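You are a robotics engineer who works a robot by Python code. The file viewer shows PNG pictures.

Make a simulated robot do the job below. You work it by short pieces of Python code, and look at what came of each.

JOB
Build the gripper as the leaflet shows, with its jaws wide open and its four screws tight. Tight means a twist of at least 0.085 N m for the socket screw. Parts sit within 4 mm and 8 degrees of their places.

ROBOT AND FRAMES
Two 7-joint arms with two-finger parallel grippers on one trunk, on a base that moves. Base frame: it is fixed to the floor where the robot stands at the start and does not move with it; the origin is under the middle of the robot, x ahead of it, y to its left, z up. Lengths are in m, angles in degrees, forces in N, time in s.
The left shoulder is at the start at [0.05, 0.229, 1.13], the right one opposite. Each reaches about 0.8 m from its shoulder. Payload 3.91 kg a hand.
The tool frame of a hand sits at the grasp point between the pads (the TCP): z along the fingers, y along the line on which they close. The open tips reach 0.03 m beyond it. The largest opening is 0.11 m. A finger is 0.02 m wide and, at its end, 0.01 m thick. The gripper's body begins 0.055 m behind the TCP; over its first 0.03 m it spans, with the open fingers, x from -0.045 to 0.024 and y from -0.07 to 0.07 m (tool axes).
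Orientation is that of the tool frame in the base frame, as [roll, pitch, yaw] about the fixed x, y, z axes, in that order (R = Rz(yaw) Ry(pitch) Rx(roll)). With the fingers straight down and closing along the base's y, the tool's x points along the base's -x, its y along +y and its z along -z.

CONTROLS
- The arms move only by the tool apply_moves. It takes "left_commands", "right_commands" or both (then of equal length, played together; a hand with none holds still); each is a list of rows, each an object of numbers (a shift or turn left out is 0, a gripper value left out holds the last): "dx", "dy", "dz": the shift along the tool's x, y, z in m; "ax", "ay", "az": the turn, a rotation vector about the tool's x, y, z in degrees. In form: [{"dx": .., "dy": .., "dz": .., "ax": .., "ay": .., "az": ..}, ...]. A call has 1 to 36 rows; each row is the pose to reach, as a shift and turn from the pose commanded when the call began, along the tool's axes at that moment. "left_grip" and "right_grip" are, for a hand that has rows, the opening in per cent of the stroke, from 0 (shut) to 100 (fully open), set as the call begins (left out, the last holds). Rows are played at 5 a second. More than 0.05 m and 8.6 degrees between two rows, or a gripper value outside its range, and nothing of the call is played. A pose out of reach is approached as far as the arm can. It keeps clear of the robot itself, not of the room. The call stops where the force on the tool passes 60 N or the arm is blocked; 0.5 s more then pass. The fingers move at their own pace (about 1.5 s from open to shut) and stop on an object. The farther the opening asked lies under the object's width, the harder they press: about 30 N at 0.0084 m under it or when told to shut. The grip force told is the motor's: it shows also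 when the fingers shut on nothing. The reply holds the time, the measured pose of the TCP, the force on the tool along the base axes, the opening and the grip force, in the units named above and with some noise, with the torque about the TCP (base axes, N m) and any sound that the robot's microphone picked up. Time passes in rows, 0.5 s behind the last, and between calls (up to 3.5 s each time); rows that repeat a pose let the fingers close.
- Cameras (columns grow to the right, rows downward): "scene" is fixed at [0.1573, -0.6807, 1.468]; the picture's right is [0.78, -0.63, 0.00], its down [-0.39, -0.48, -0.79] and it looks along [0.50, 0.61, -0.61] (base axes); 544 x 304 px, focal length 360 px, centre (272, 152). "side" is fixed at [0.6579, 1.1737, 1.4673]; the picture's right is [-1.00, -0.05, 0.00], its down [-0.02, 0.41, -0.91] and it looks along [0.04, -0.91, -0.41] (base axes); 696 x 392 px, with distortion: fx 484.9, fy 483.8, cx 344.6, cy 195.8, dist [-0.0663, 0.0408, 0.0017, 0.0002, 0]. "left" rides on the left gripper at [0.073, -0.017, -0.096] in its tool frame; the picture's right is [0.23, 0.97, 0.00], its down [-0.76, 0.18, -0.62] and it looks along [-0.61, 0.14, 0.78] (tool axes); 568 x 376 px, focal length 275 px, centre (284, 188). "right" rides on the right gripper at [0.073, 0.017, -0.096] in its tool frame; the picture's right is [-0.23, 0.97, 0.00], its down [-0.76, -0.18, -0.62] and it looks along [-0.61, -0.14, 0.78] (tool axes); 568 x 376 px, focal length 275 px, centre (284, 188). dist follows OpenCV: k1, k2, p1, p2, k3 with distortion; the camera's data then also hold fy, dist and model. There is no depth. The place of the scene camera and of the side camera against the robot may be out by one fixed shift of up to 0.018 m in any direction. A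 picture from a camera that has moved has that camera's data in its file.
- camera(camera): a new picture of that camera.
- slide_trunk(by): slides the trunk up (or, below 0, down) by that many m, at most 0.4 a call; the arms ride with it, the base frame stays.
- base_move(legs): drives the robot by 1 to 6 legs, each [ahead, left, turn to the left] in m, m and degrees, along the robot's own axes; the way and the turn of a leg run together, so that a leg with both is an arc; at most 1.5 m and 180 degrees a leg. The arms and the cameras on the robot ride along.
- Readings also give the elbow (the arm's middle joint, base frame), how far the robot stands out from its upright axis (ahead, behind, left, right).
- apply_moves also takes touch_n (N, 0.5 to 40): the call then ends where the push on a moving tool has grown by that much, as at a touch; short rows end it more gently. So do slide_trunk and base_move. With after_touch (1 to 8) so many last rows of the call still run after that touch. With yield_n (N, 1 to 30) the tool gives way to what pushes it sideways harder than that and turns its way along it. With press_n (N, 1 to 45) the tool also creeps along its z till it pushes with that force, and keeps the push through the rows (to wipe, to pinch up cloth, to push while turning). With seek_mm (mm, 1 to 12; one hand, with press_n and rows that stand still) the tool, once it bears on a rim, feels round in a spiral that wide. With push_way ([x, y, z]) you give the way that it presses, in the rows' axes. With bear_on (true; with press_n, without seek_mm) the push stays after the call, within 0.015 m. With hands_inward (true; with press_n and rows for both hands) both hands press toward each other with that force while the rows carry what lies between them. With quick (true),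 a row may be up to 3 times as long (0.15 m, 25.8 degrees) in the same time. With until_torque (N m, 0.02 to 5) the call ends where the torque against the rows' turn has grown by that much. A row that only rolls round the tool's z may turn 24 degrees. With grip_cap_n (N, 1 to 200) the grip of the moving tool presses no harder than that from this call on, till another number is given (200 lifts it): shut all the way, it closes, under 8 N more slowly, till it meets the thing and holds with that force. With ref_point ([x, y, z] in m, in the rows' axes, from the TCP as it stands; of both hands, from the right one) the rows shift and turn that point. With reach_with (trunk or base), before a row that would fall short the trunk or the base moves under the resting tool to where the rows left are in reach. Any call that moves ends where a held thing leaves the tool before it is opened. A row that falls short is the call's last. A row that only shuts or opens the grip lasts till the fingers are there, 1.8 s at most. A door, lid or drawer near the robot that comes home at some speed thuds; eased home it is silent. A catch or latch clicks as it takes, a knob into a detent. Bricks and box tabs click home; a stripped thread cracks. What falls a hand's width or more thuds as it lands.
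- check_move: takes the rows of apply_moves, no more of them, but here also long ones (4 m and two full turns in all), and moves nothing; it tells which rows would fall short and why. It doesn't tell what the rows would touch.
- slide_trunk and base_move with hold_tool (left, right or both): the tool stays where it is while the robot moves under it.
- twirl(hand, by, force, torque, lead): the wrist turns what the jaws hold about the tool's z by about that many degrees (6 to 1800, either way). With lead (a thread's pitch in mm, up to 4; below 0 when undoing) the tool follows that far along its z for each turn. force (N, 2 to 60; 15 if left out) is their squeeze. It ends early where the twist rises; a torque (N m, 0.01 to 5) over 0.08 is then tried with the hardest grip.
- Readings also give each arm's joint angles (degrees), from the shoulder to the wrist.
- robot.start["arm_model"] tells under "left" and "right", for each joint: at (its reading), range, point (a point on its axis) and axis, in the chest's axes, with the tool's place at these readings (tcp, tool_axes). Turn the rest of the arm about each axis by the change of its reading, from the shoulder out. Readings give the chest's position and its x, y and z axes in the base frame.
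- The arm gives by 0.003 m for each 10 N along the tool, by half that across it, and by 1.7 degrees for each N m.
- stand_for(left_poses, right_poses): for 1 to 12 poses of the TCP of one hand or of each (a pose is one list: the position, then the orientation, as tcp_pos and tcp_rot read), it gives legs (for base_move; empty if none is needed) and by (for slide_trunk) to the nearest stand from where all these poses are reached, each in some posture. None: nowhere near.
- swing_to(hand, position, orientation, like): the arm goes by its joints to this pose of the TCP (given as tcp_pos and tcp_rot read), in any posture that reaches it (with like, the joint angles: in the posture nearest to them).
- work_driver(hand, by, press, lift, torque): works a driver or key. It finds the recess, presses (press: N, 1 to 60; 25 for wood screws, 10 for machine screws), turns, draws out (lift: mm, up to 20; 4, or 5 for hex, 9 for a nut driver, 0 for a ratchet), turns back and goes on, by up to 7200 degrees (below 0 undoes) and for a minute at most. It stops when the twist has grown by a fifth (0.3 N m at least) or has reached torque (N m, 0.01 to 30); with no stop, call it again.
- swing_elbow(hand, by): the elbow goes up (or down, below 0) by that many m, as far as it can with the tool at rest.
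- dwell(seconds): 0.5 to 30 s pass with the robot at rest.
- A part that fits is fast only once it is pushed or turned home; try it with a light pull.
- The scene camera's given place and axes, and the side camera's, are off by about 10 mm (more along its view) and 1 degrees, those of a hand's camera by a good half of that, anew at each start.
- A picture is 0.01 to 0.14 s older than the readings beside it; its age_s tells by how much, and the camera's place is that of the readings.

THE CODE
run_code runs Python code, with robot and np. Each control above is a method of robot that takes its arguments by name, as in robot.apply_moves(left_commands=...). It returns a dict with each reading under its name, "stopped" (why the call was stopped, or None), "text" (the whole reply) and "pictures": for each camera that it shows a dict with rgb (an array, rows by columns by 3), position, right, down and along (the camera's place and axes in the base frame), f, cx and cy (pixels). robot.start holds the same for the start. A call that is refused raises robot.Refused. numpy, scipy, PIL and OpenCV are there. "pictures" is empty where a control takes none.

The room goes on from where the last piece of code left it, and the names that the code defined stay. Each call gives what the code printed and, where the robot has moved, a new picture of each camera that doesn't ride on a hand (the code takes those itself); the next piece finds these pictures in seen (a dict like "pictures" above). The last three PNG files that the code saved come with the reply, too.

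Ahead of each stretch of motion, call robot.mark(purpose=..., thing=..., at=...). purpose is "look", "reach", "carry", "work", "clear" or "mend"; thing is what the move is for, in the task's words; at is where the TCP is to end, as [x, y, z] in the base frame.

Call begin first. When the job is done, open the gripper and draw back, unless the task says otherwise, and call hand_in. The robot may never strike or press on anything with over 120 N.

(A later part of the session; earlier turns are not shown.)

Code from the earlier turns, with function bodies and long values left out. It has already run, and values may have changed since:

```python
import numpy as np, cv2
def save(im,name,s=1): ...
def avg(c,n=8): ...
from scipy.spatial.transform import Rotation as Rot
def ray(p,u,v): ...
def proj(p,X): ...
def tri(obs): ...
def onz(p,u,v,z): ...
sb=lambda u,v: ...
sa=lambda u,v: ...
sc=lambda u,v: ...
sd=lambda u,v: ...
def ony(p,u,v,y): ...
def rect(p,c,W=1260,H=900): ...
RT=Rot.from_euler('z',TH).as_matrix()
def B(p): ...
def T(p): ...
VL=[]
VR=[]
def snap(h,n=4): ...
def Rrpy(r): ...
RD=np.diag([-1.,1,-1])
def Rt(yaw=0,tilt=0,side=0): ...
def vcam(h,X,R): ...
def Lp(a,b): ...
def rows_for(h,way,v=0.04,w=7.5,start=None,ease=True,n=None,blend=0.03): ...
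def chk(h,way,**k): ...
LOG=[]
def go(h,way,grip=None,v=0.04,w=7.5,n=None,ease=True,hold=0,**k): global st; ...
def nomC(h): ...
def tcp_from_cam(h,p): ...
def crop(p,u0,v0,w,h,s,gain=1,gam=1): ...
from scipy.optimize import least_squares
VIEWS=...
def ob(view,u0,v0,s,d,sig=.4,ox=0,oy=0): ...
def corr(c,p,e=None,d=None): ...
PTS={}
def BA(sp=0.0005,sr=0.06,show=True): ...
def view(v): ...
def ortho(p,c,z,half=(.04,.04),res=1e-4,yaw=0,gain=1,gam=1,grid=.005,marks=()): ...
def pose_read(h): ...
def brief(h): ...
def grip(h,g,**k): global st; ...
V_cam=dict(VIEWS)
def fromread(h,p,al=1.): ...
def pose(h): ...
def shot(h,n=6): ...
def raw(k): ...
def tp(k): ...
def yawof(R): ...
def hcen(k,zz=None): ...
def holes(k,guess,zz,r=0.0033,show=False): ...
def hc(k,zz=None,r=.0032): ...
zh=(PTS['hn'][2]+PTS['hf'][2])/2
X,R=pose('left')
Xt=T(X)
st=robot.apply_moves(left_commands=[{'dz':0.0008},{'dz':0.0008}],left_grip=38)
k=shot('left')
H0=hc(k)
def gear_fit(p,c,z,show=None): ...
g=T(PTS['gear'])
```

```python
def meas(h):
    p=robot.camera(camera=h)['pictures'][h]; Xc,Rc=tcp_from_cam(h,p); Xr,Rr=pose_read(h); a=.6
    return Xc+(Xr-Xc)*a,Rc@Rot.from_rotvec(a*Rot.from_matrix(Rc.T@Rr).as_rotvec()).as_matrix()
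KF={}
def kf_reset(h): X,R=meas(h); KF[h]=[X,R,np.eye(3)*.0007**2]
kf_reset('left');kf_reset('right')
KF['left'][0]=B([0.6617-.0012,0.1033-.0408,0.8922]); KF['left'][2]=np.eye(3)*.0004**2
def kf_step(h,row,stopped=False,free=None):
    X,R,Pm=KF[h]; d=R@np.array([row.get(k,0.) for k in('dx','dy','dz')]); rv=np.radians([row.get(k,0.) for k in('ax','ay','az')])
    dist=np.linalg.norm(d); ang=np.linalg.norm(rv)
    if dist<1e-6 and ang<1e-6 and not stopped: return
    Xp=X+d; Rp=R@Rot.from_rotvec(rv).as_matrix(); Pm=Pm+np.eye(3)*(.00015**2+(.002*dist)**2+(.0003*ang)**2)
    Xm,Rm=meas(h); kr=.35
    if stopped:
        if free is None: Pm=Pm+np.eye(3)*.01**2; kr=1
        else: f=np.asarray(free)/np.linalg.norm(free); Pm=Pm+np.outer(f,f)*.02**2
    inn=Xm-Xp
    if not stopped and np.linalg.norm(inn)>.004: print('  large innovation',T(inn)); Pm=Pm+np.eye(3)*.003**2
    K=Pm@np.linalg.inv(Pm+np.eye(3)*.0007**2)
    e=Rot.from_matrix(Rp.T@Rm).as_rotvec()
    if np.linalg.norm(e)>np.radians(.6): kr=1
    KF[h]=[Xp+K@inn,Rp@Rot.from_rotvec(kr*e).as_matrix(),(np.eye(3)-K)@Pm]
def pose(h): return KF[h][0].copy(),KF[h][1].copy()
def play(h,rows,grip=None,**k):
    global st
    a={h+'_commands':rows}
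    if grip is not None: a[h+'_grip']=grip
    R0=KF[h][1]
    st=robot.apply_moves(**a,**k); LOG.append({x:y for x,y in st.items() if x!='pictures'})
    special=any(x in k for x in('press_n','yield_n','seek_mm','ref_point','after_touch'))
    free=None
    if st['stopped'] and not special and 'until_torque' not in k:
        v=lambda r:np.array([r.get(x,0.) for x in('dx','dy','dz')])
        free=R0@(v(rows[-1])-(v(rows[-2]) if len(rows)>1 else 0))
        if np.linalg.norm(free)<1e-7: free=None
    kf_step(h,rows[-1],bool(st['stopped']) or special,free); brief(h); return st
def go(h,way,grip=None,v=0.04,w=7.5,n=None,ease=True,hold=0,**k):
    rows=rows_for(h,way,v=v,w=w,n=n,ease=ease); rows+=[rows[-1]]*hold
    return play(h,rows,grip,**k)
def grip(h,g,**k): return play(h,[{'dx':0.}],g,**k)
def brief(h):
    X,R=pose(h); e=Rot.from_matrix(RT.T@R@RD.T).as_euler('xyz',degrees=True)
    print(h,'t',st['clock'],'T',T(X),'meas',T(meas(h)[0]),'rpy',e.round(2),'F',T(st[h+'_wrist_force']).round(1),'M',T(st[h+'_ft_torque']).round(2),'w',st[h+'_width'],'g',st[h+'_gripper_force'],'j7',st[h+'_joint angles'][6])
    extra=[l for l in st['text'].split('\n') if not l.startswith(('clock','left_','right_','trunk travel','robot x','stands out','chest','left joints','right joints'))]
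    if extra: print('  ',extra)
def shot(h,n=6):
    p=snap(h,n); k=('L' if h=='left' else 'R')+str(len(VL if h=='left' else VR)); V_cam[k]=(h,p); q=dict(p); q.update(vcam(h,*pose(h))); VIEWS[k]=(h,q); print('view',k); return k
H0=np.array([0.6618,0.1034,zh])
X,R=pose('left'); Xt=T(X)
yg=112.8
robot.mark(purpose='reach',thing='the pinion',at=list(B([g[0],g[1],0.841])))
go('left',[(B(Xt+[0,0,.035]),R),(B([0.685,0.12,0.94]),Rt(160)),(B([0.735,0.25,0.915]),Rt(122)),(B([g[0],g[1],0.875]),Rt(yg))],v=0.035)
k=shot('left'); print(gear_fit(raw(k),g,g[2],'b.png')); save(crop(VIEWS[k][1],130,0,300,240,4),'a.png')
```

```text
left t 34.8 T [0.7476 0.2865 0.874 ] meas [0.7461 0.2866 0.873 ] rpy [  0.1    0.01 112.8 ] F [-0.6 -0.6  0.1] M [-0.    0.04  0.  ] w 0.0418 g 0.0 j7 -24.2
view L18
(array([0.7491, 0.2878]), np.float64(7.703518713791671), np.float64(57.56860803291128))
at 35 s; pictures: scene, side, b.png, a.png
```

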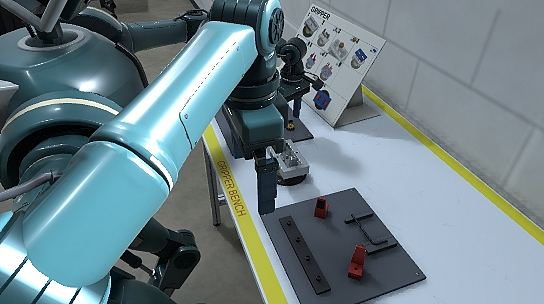

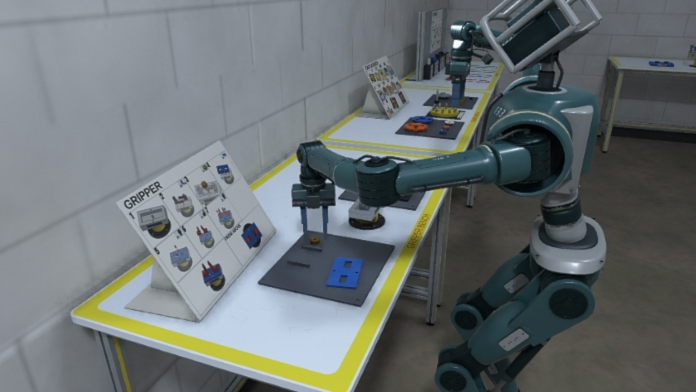

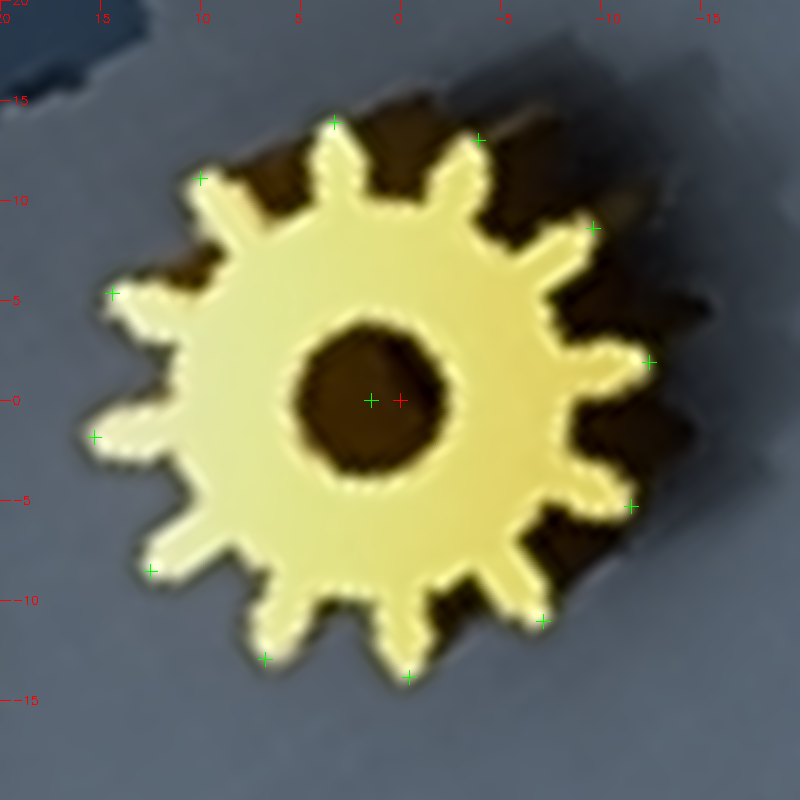

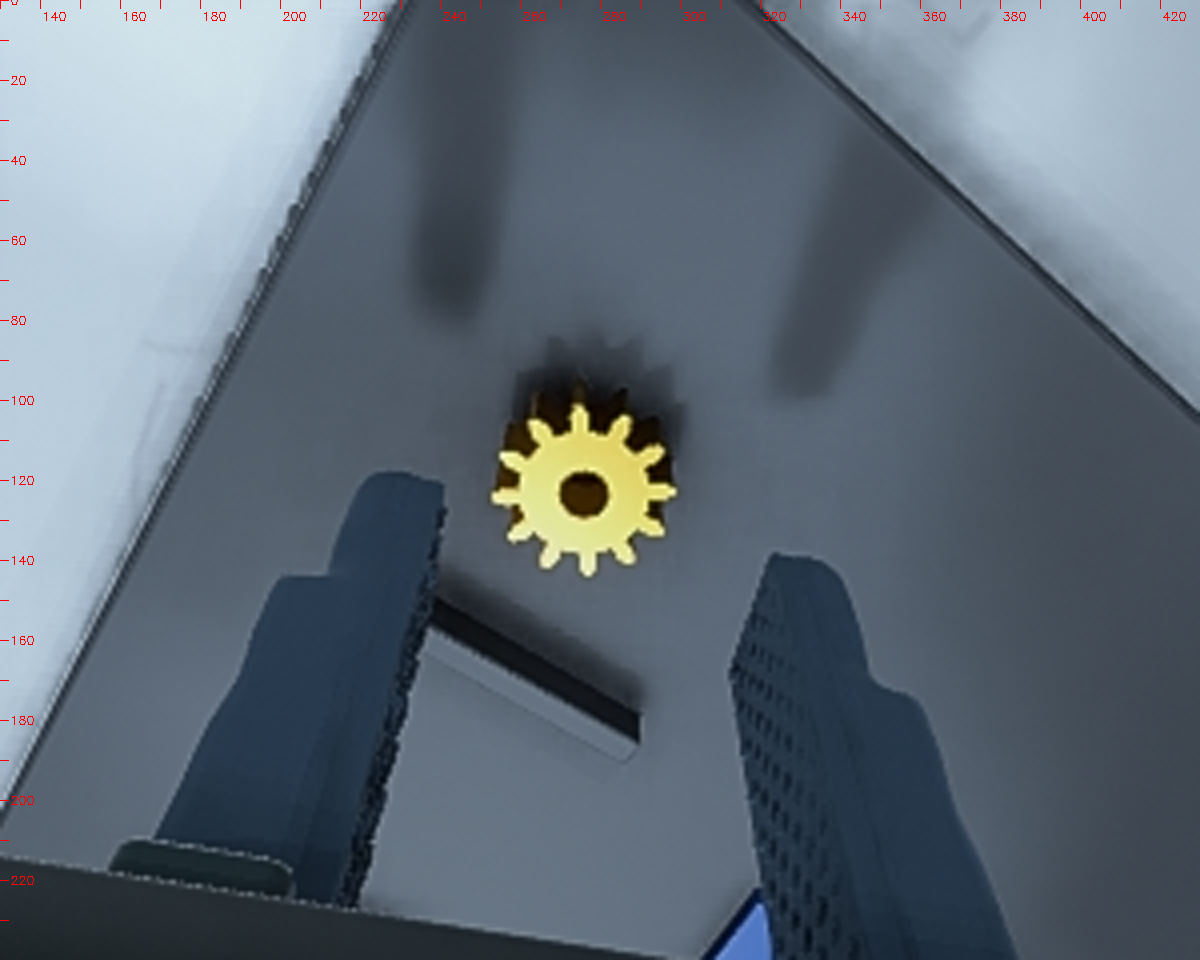

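```python
print(T(onz(raw('L18'),130+640/4,712/4,0.806)),T(onz(raw('L18'),130+440/4,597/4,0.806)))
g2=np.array([0.7491,0.2876,g[2]])
go('left',[(B([g2[0],g2[1],0.858]),Rt(112.7)),(B([g2[0],g2[1],0.8408]),Rt(112.7))],v=0.012)
k=shot('left'); print(gear_fit(raw(k),g2,g[2],'b.png')); save(crop(VIEWS[k][1],200,90,160,120,7),'a.png')
```

```text
[0.713  0.3216 0.806 ] [0.7559 0.3219 0.806 ]
left t 36.1 T [0.7488 0.2871 0.8407] meas [0.7483 0.2862 0.8406] rpy [  0.09   0.01 112.77] F [-0.7 -0.2  0.7] M [ 0.01 -0.02  0.  ] w 0.0418 g 0.0 j7 -25.3
view L19
(array([0.7477, 0.2874]), np.float64(7.337034971938223), np.float64(35.17189996677899))
at 36 s; pictures: scene, side, b.png, a.png
```

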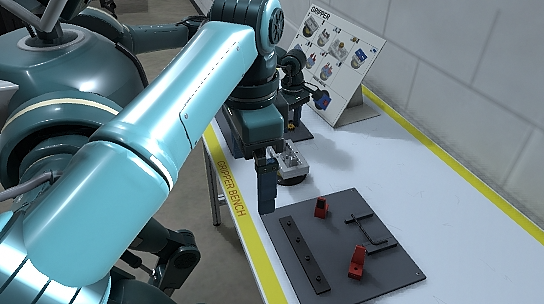

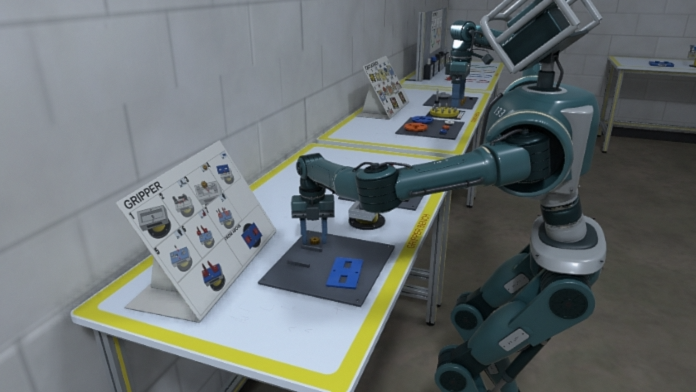

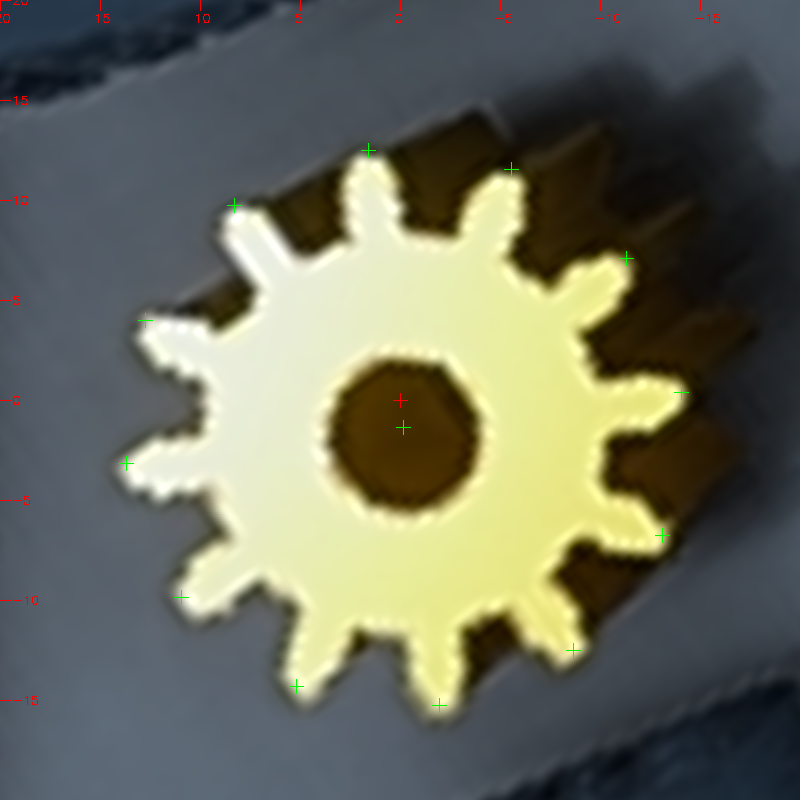

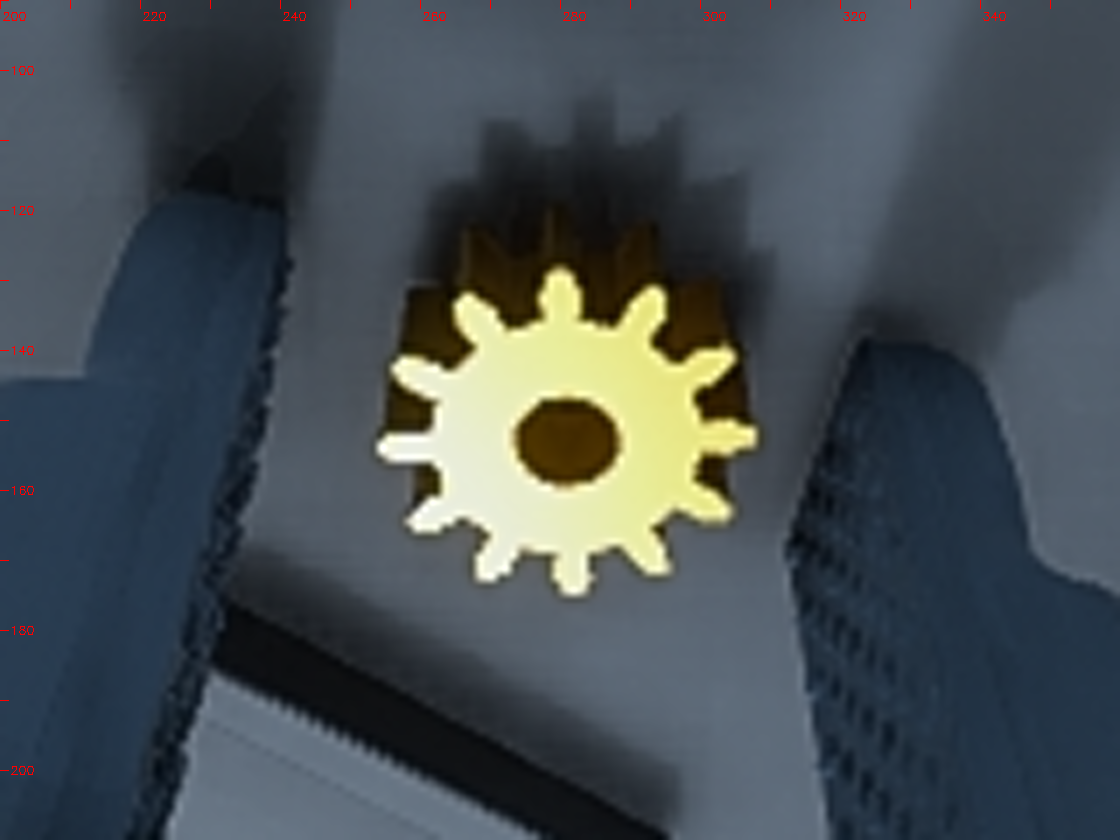

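```python
grip('left',0)
k=shot('left'); X,R=pose('left'); c,an,_=gear_fit(raw(k),T(X),g[2],'b.png')
gin=R.T@(B([c[0],c[1],g[2]])-X); gang=an-yawof(R); print('in hand',gin,gang%30)
save(crop(VIEWS[k][1],200,90,160,120,7),'a.png')
```

```text
left t 36.8 T [0.7488 0.2871 0.8407] meas [0.7496 0.2866 0.8407] rpy [  0.09   0.01 112.77] F [ 0.1 -0.1 -0.2] M [0.01 0.   0.03] w 0.0255 g 29.6 j7 -25.3
view L20
in hand [-0.0003  0.0001  0.0249] 14.571613684107305
at 37 s; pictures: scene, side, b.png, a.png
```

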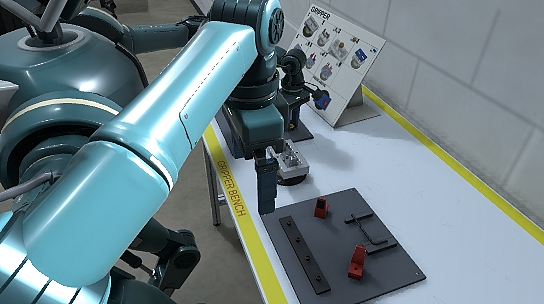

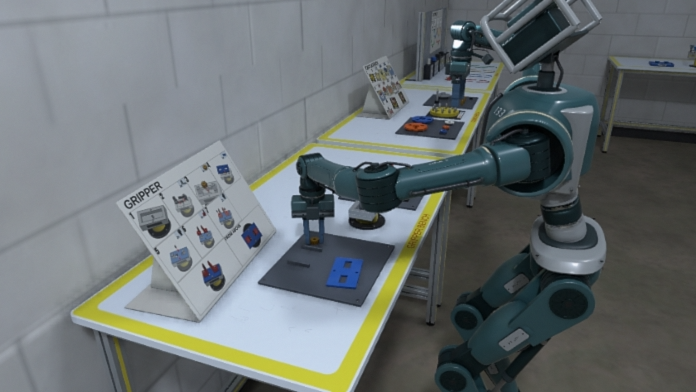

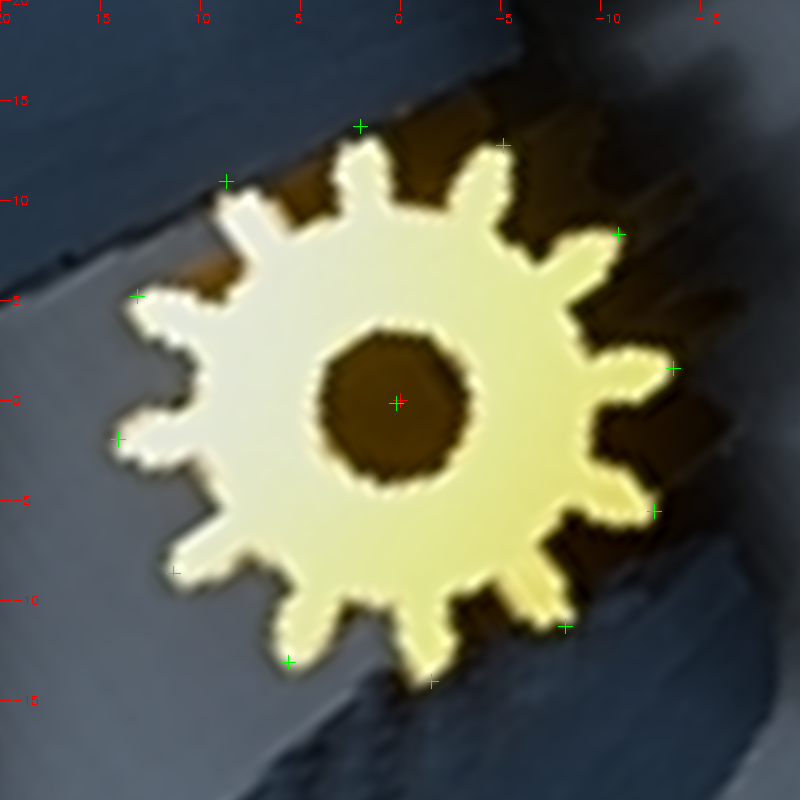

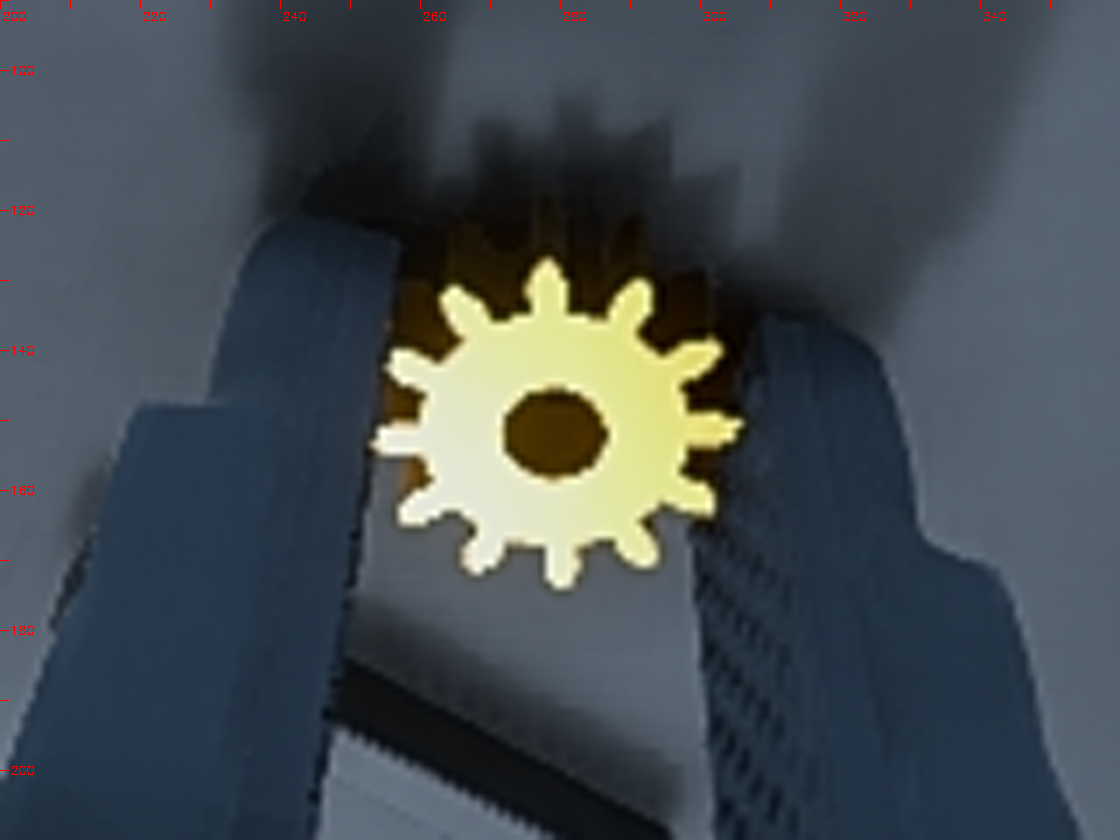

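```python
X,R=pose('left'); Xt=T(X); Rg=Rt(103.5); gin=np.array([-.0004,.0003,.0249])
off=T(Rg@gin); tg=np.array([H0[0]-off[0],H0[1]-off[1],0])
robot.mark(purpose='carry',thing='the pinion',at=list(B(tg+[0,0,0.890])))
go('left',[(B(Xt+[0,0,.025]),R),(B([0.725,0.215,0.928]),Rt(109)),(B(tg+[0.008,0.012,0.934]),Rg),(B(tg+[0,0,0.92]),Rg),(B(tg+[0,0,0.898]),Rg)],v=0.028)
k=shot('left'); save(crop(VIEWS[k][1],130,0,300,240,5),'a.png')
```

```text
left t 39.4 T [0.6621 0.1038 0.8987] meas [0.6619 0.1047 0.8995] rpy [ -0.     0.04 103.54] F [-0.3 -1.   0. ] M [ 0.01  0.   -0.05] w 0.0255 g 29.9 j7 -4.6
view L21
at 39 s; pictures: scene, side, a.png
```

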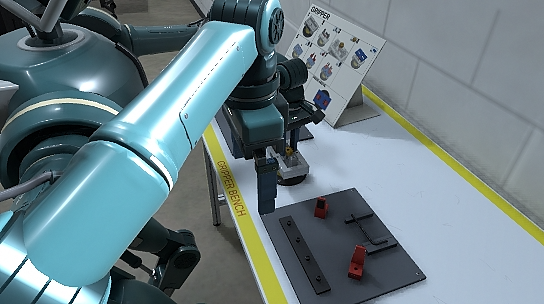

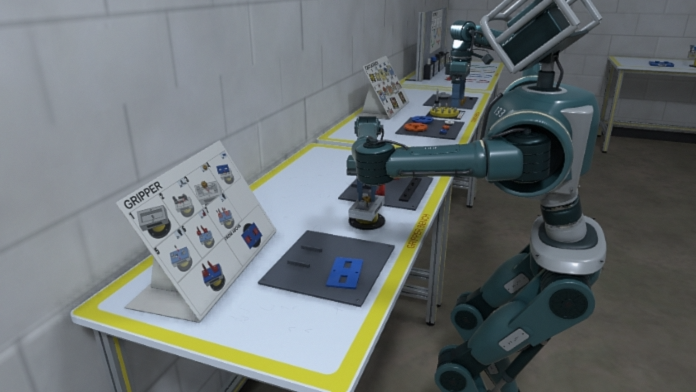

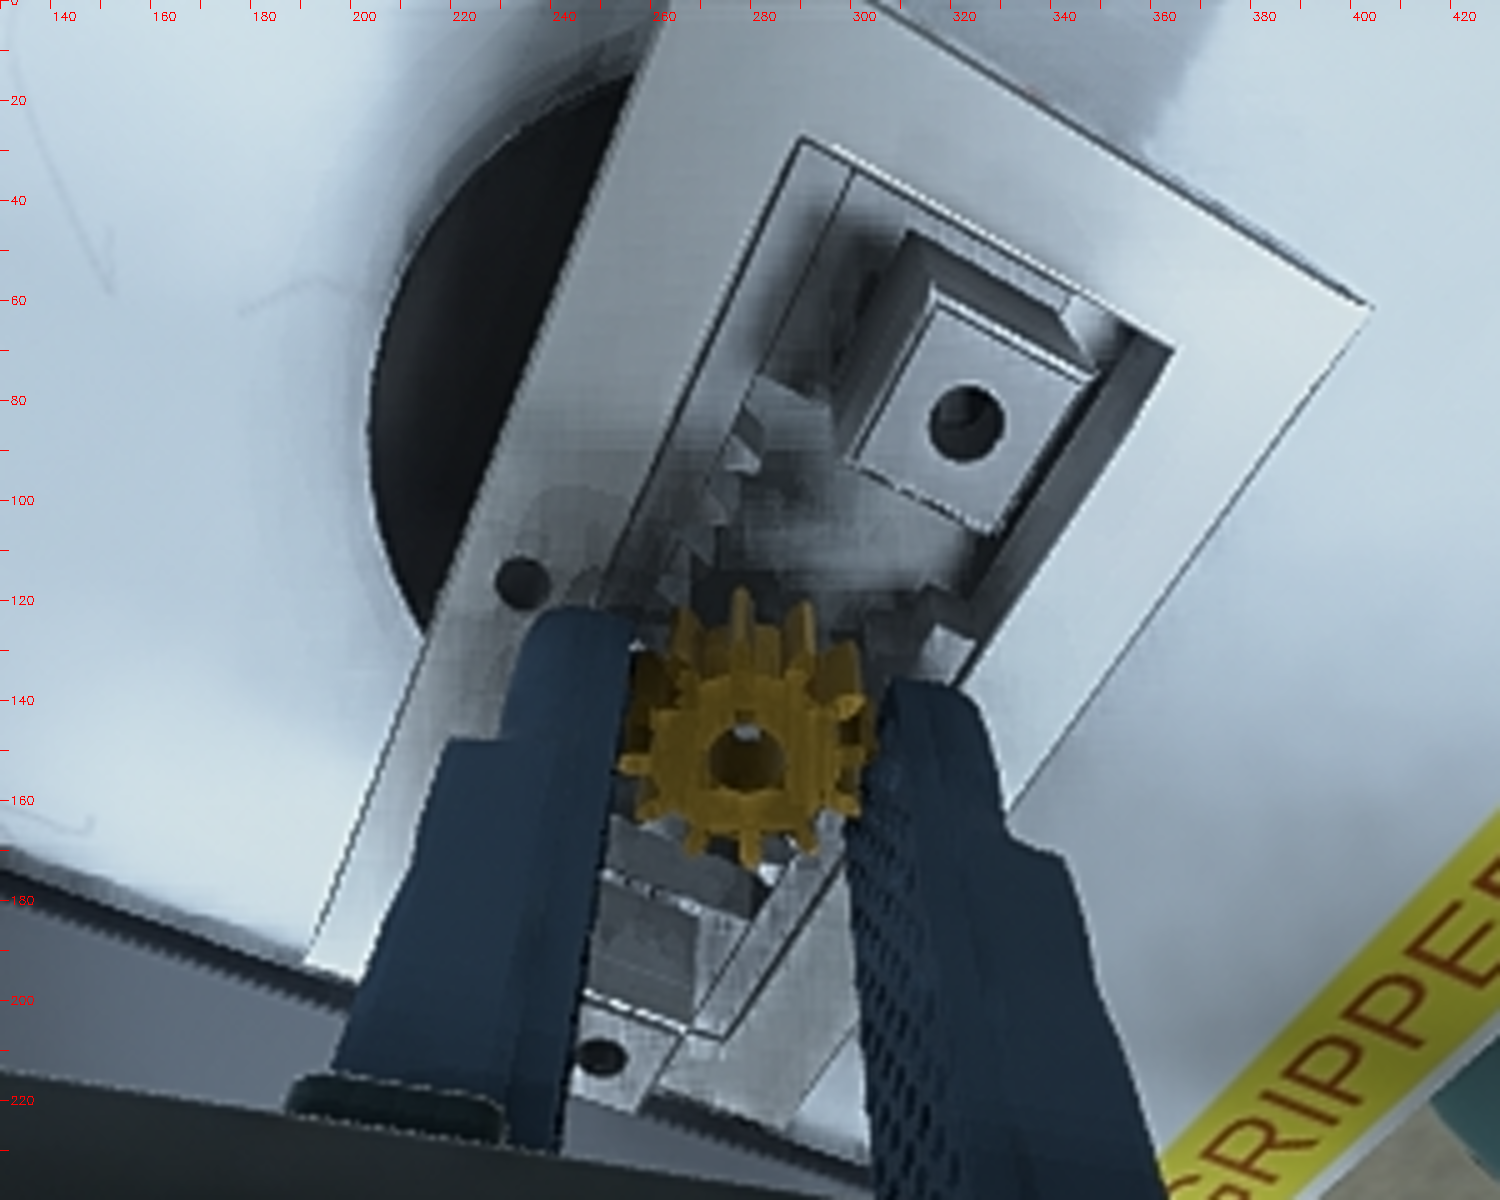

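```python
HM=dict(hf=(27.55,0,0),hn=(-27.55,0,0),pfr=(20.3,-50.7,0),pnr=(-20.3,-50.7,0),pfl=(20.3,50.7,0),pnl=(-20.3,50.7,0),ofr=(34.9,-62.2,0),onr=(-34.9,-62.2,0),ofl=(34.9,62.2,0),onl=(-34.9,62.2,0),pin=(0,0,-1),pL=(0,40.6,21.7),pR=(0,-40.6,21.7))
def locate(k,model,px,c0,yaw0=0,sz=.001,syaw=.3,show=True):
    "px: name->(u,v); returns centre (table frame) and yaw of the model in the raw view"
    p=raw(k); M=np.array([model[n] for n in px],float)*1e-3; U=np.array(list(px.values()))
    def f(x): return np.r_[((proj(p,(Rot.from_euler('z',x[3],degrees=True).apply(M)+x[:3])@RT.T)-U)/.4).ravel(),(x[2]-c0[2])/sz,(x[3]-yaw0)/syaw]
    s=least_squares(f,np.r_[c0,yaw0],x_scale=[1e-3]*3+[1])
    if show: print('locate',s.x,'res px',dict(zip(px,(s.fun[:-2].reshape(-1,2)*.4).round(1).tolist())))
    return s.x[:3],s.x[3]
def px(u0,v0,s,d,ox=0,oy=0): return {k:(u0+(x-ox)/s,v0+(y-oy)/s) for k,(x,y) in d.items()}
d=dict(hf=(522,583),pfr=(801,136),pnr=(1175,349),onr=(1376,307),ofl=(303,962))
c,y=locate('L21',HM,px(130,0,5,d),H0)
for n,uv in dict(pR=(967,423),pL=(602,1057)).items(): print(n,[ (T(onz(raw('L21'),130+uv[0]/5,uv[1]/5,c[2]+dz))-c).round(4) for dz in (.021,.022)])
X,R=pose('left'); print('pinion rel',T(X+R@gin)-c)
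zt=T(X+R@gin)[2]; print(T(onz(raw('L21'),130+746/5,759/5,zt))-c)
save(ortho(raw('L21'),c,c[2]-.001,(.04,.07),marks=[c+np.array(v)*1e-3 for v in HM.values()]),'a.png')
```

```text
locate [ 0.6612  0.1037  0.8581 -0.0379] res px {'hf': [0.2, 0.3], 'pfr': [0.2, -0.6], 'pnr': [0.0, 0.1], 'onr': [-0.4, 0.2], 'ofl': [-0.1, 0.4]}
pR [array([-0.0003, -0.0403,  0.021 ]), array([ 0.    , -0.0405,  0.022 ])]
pL [array([-0.0005,  0.0412,  0.021 ]), array([-0.0002,  0.0403,  0.022 ])]
pinion rel [0.0005 0.0004 0.0157]
[0.0007 0.0003 0.0157]
at 39 s; pictures: a.png
```

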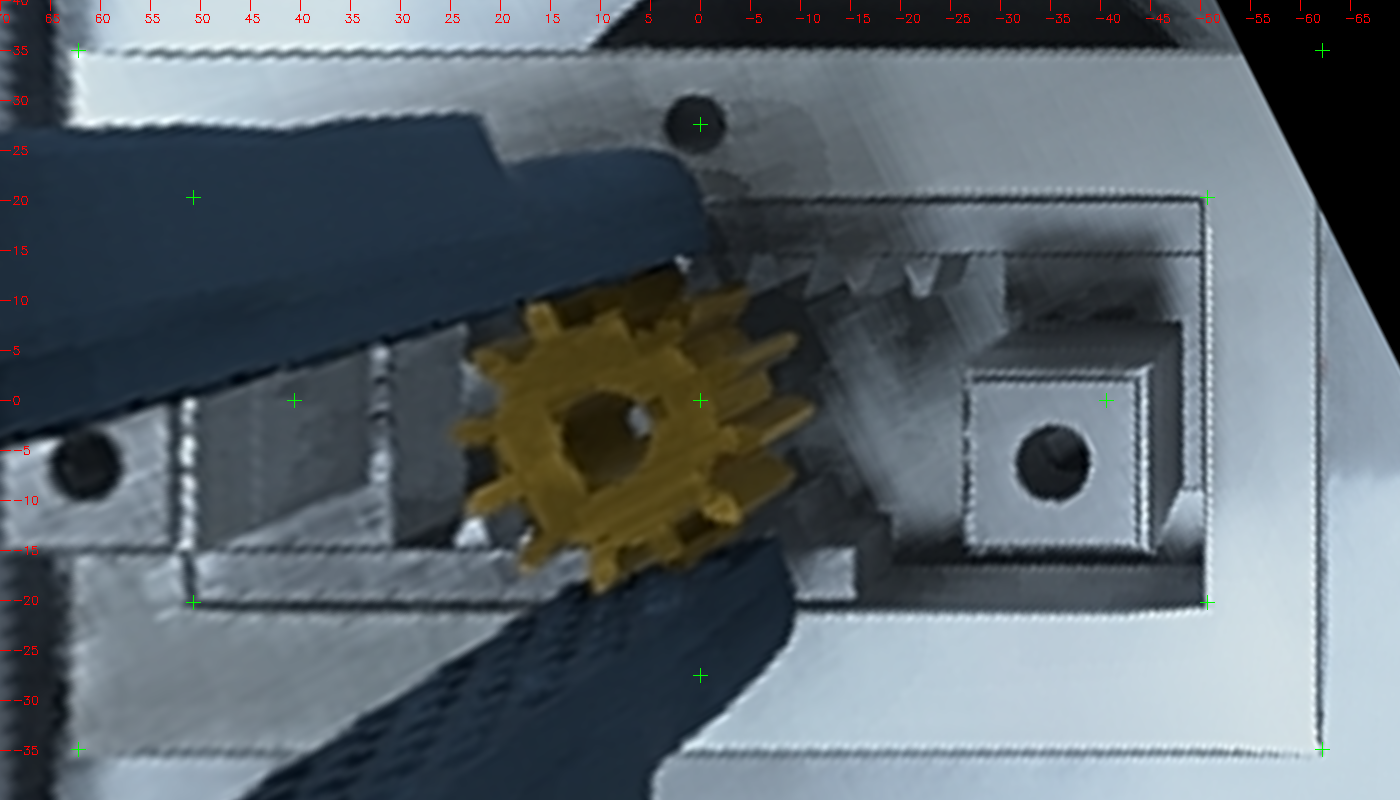

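```python
Xt=T(X); cH=c.copy()
go('left',[(B(Xt+[-.0006,-.0003,-.003]),R),(B(Xt+[-.0006,-.0003,-.0112]),R)],v=0.0015,touch_n=3,ease=False)
k=shot('left'); save(crop(VIEWS[k][1],130,0,300,240,5),'a.png')
print('tips over housing',T(pose('left')[0])[2]-.03-cH[2])
```

```text
left t 41.1 T [0.6619 0.1034 0.8944] meas [0.6628 0.1033 0.8944] rpy [  0.01   0.08 103.53] F [-0.1  0.6  0.5] M [0.   0.   0.01] w 0.0255 g 30.3 j7 -4.6
   ["stopped in row 6 (left hand): the force on the tool changed by as much as was asked; the commanded pose now lies on the row's line, as far along as the tool got"]
view L22
tips over housing 0.00635611263362168
at 41 s; pictures: scene, side, a.png
```

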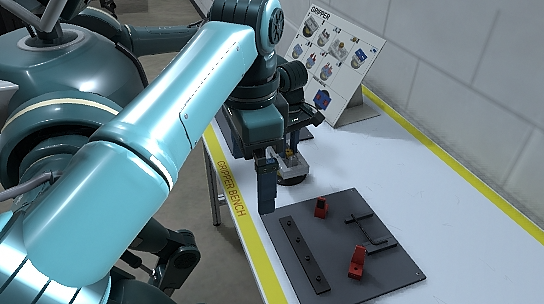

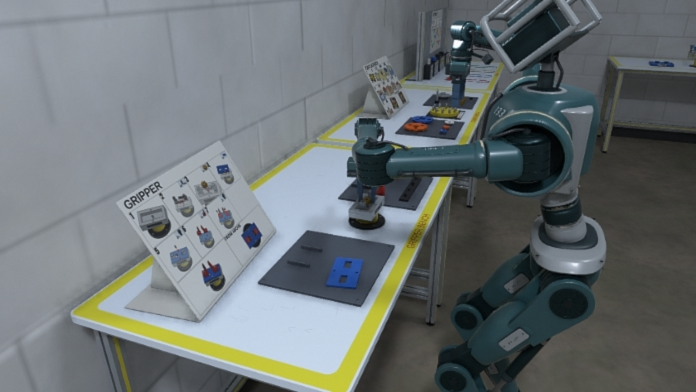

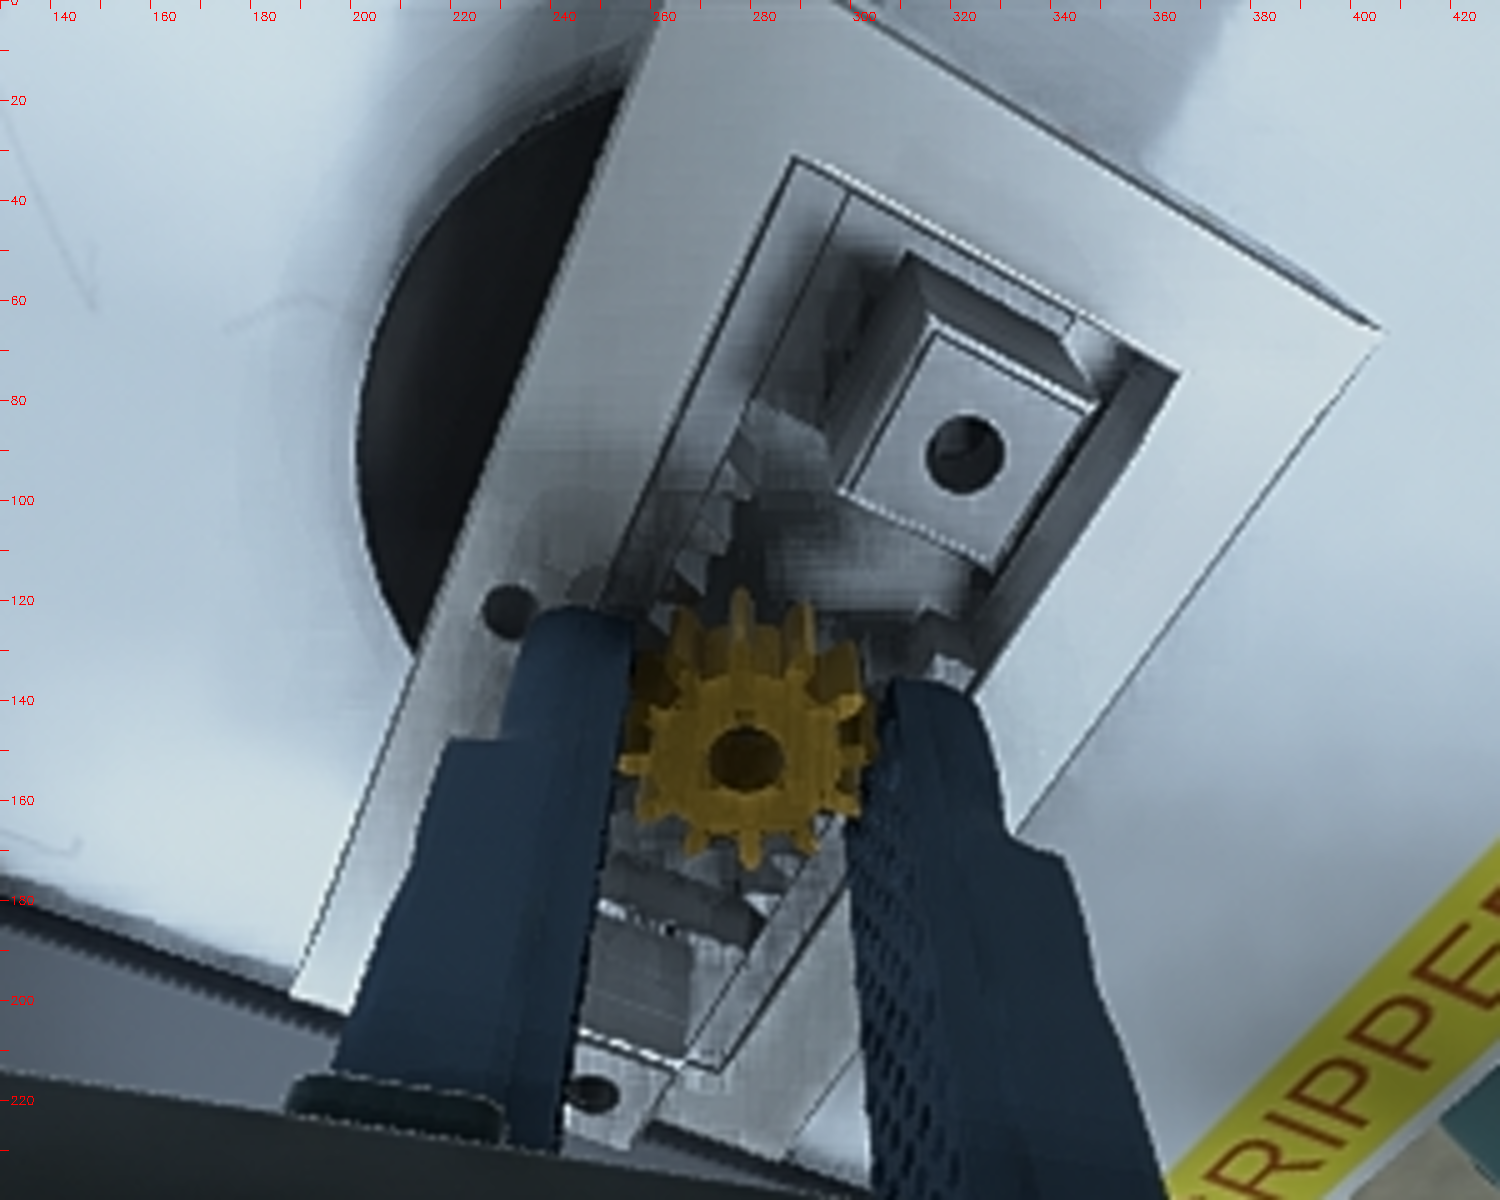

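```python
d=dict(hf=(511,613),pfr=(794,156),pnr=(1181,374),onr=(1386,330),ofl=(290,995),pR=(965,454),pL=(591,1095))
HM['pL']=(0,40.5,21.9);HM['pR']=(0,-40.5,21.9)
c,y=locate('L22',HM,px(130,0,5,d),H0,sz=.003)
X,R=pose('left'); print('pinion rel',T(X+R@gin)-c, yawof(R))
d=dict(hf=(522,583),pfr=(801,136),pnr=(1175,349),onr=(1376,307),ofl=(303,962),pR=(967,423),pL=(602,1057))
c1,y=locate('L21',HM,px(130,0,5,d),H0,sz=.003); X1,R1=tp('L21'); print('before',T(X1+R1@gin)-c1)
zb=T(X+R@gin)[2]
im1=ortho(raw('L22'),c,c[2]-.001,(.025,.035),res=5e-5,gain=1.6)
save(im1,'a.png')
print(st['text'])
```

```text
locate [0.6612 0.1043 0.8591 0.0759] res px {'hf': [0.1, 0.1], 'pfr': [0.3, -0.4], 'pnr': [-0.2, -0.1], 'onr': [-0.3, 0.2], 'ofl': [-0.1, 0.3], 'pR': [0.2, 0.1], 'pL': [0.1, -0.0]}
pinion rel [ 0.0004 -0.0006  0.0104] 103.52531852900607
locate [0.6611 0.1037 0.858  0.0041] res px {'hf': [0.3, 0.3], 'pfr': [0.3, -0.6], 'pnr': [0.0, 0.0], 'onr': [-0.5, 0.1], 'ofl': [0.1, 0.4], 'pR': [0.0, 0.1], 'pL': [-0.3, -0.1]}
before [0.0006 0.0004 0.0158]
clock: 41.1
left_tcp_pos: [0.6623, -0.1094, 0.8947]
left_tcp_rot: [179.9, -0.2, -94.7]
left_wrist_force: [0.1, 0.6, 0.5]
left_ft_torque: [0.0, 0.0, 0.01]
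left_width: 0.0255
left_gripper_force: 30.3
left_joint angles: [83.7, 15.1, -89.4, 86.6, -96.1, 88.5, -4.6]
left_elbow: [0.6415, 0.1933, 1.0933]
right_tcp_pos: [0.3759, -0.3578, 1.1321]
right_tcp_rot: [179.9, 0.0, 161.4]
right_wrist_force: [-1.0, -0.3, 0.4]
right_ft_torque: [-0.03, 0.01, 0.01]
right_width: 0.1101
right_gripper_force: 0.0
right_joint angles: [-0.8, 109.7, 35.4, 126.8, -52.7, 103.1, -132.2]
right_elbow: [0.1174, -0.4805, 1.2409]
left joints allow a turn about the tool's z of: [160.0, -180.0]
trunk travel left (down, up): [-0.347, 0.156]
robot x, y, heading: [0.2189, 0.0262, -18.6]
stands out: [0.527, 0.295, 0.347, 0.588]
chest position: [0.2152, 0.028, 1.1277]
chest axes: [[0.9482, -0.3177, 0.0], [0.3177, 0.9482, 0.0], [0.0, 0.0, 1.0]]
stopped in row 6 (left hand): the force on the tool changed by as much as was asked; the commanded pose now lies on the row's line, as far along as the tool got
at 41 s; pictures: a.png
```

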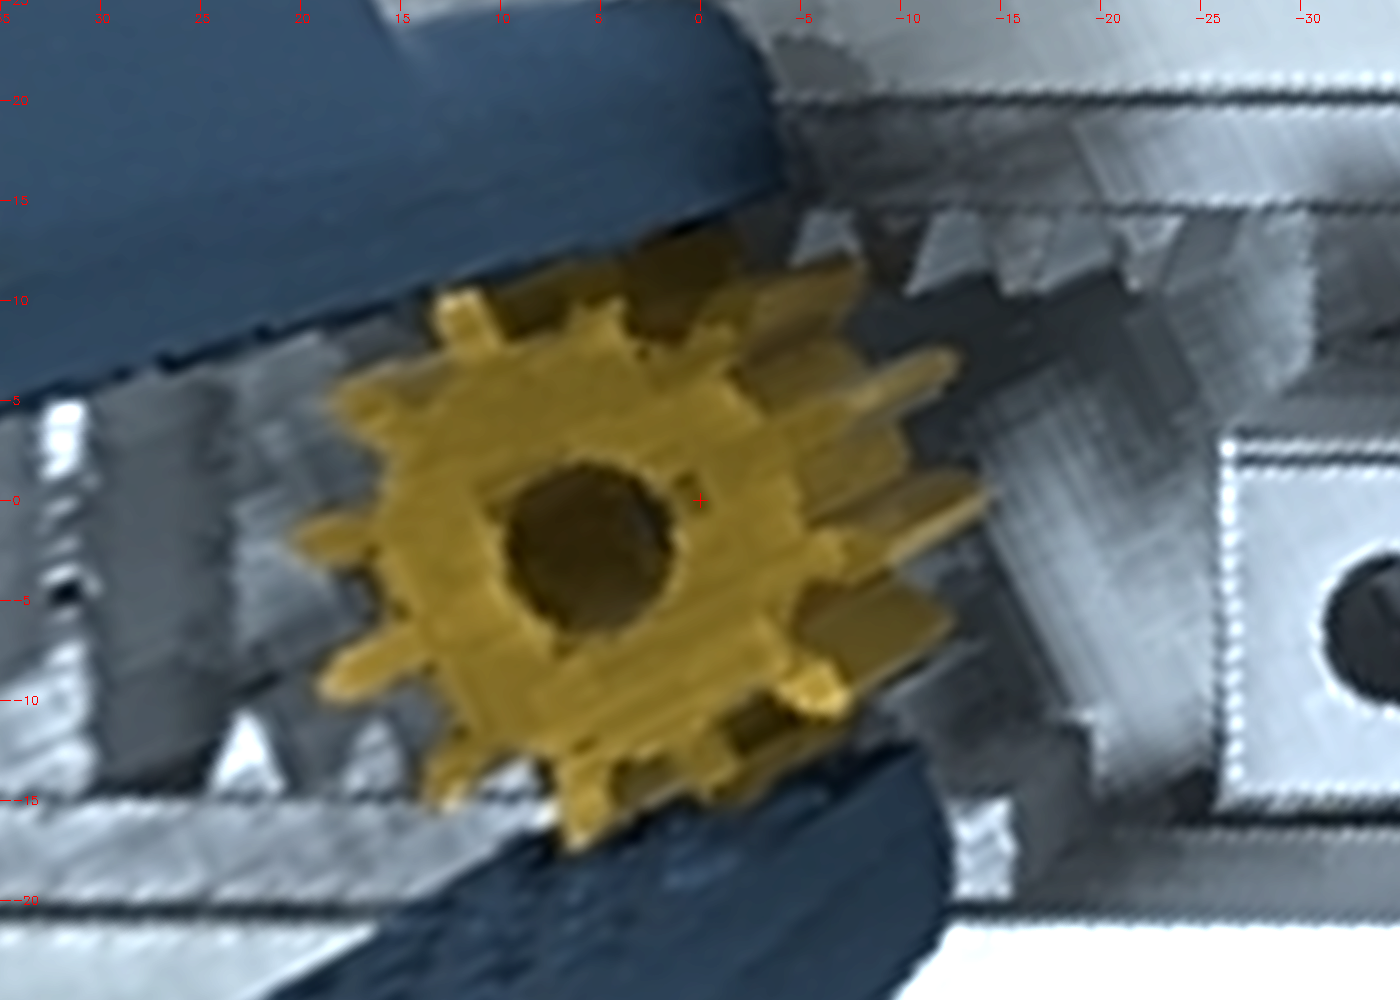

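```python
Xt=T(X)
go('left',[(B(Xt+[-.0004,.0005,.0005]),R),(B(Xt+[-.0004,.0005,.0003]),R),(B(Xt+[-.0004,.0005,-.0052]),R)],v=0.0009,touch_n=4,ease=False)
k=shot('left'); save(crop(VIEWS[k][1],130,0,300,240,5),'a.png')
```

```text
left t 42.6 T [0.6618 0.1037 0.8944] meas [0.6627 0.1033 0.8944] rpy [  0.02   0.11 103.52] F [-0.4 -0.4  0.6] M [-0.01 -0.04  0.02] w 0.0255 g 29.9 j7 -4.6
   ["stopped in row 5 (left hand): the force on the tool changed by as much as was asked; the commanded pose now lies on the row's line, as far along as the tool got"]
view L23
at 43 s; pictures: scene, side, a.png
```

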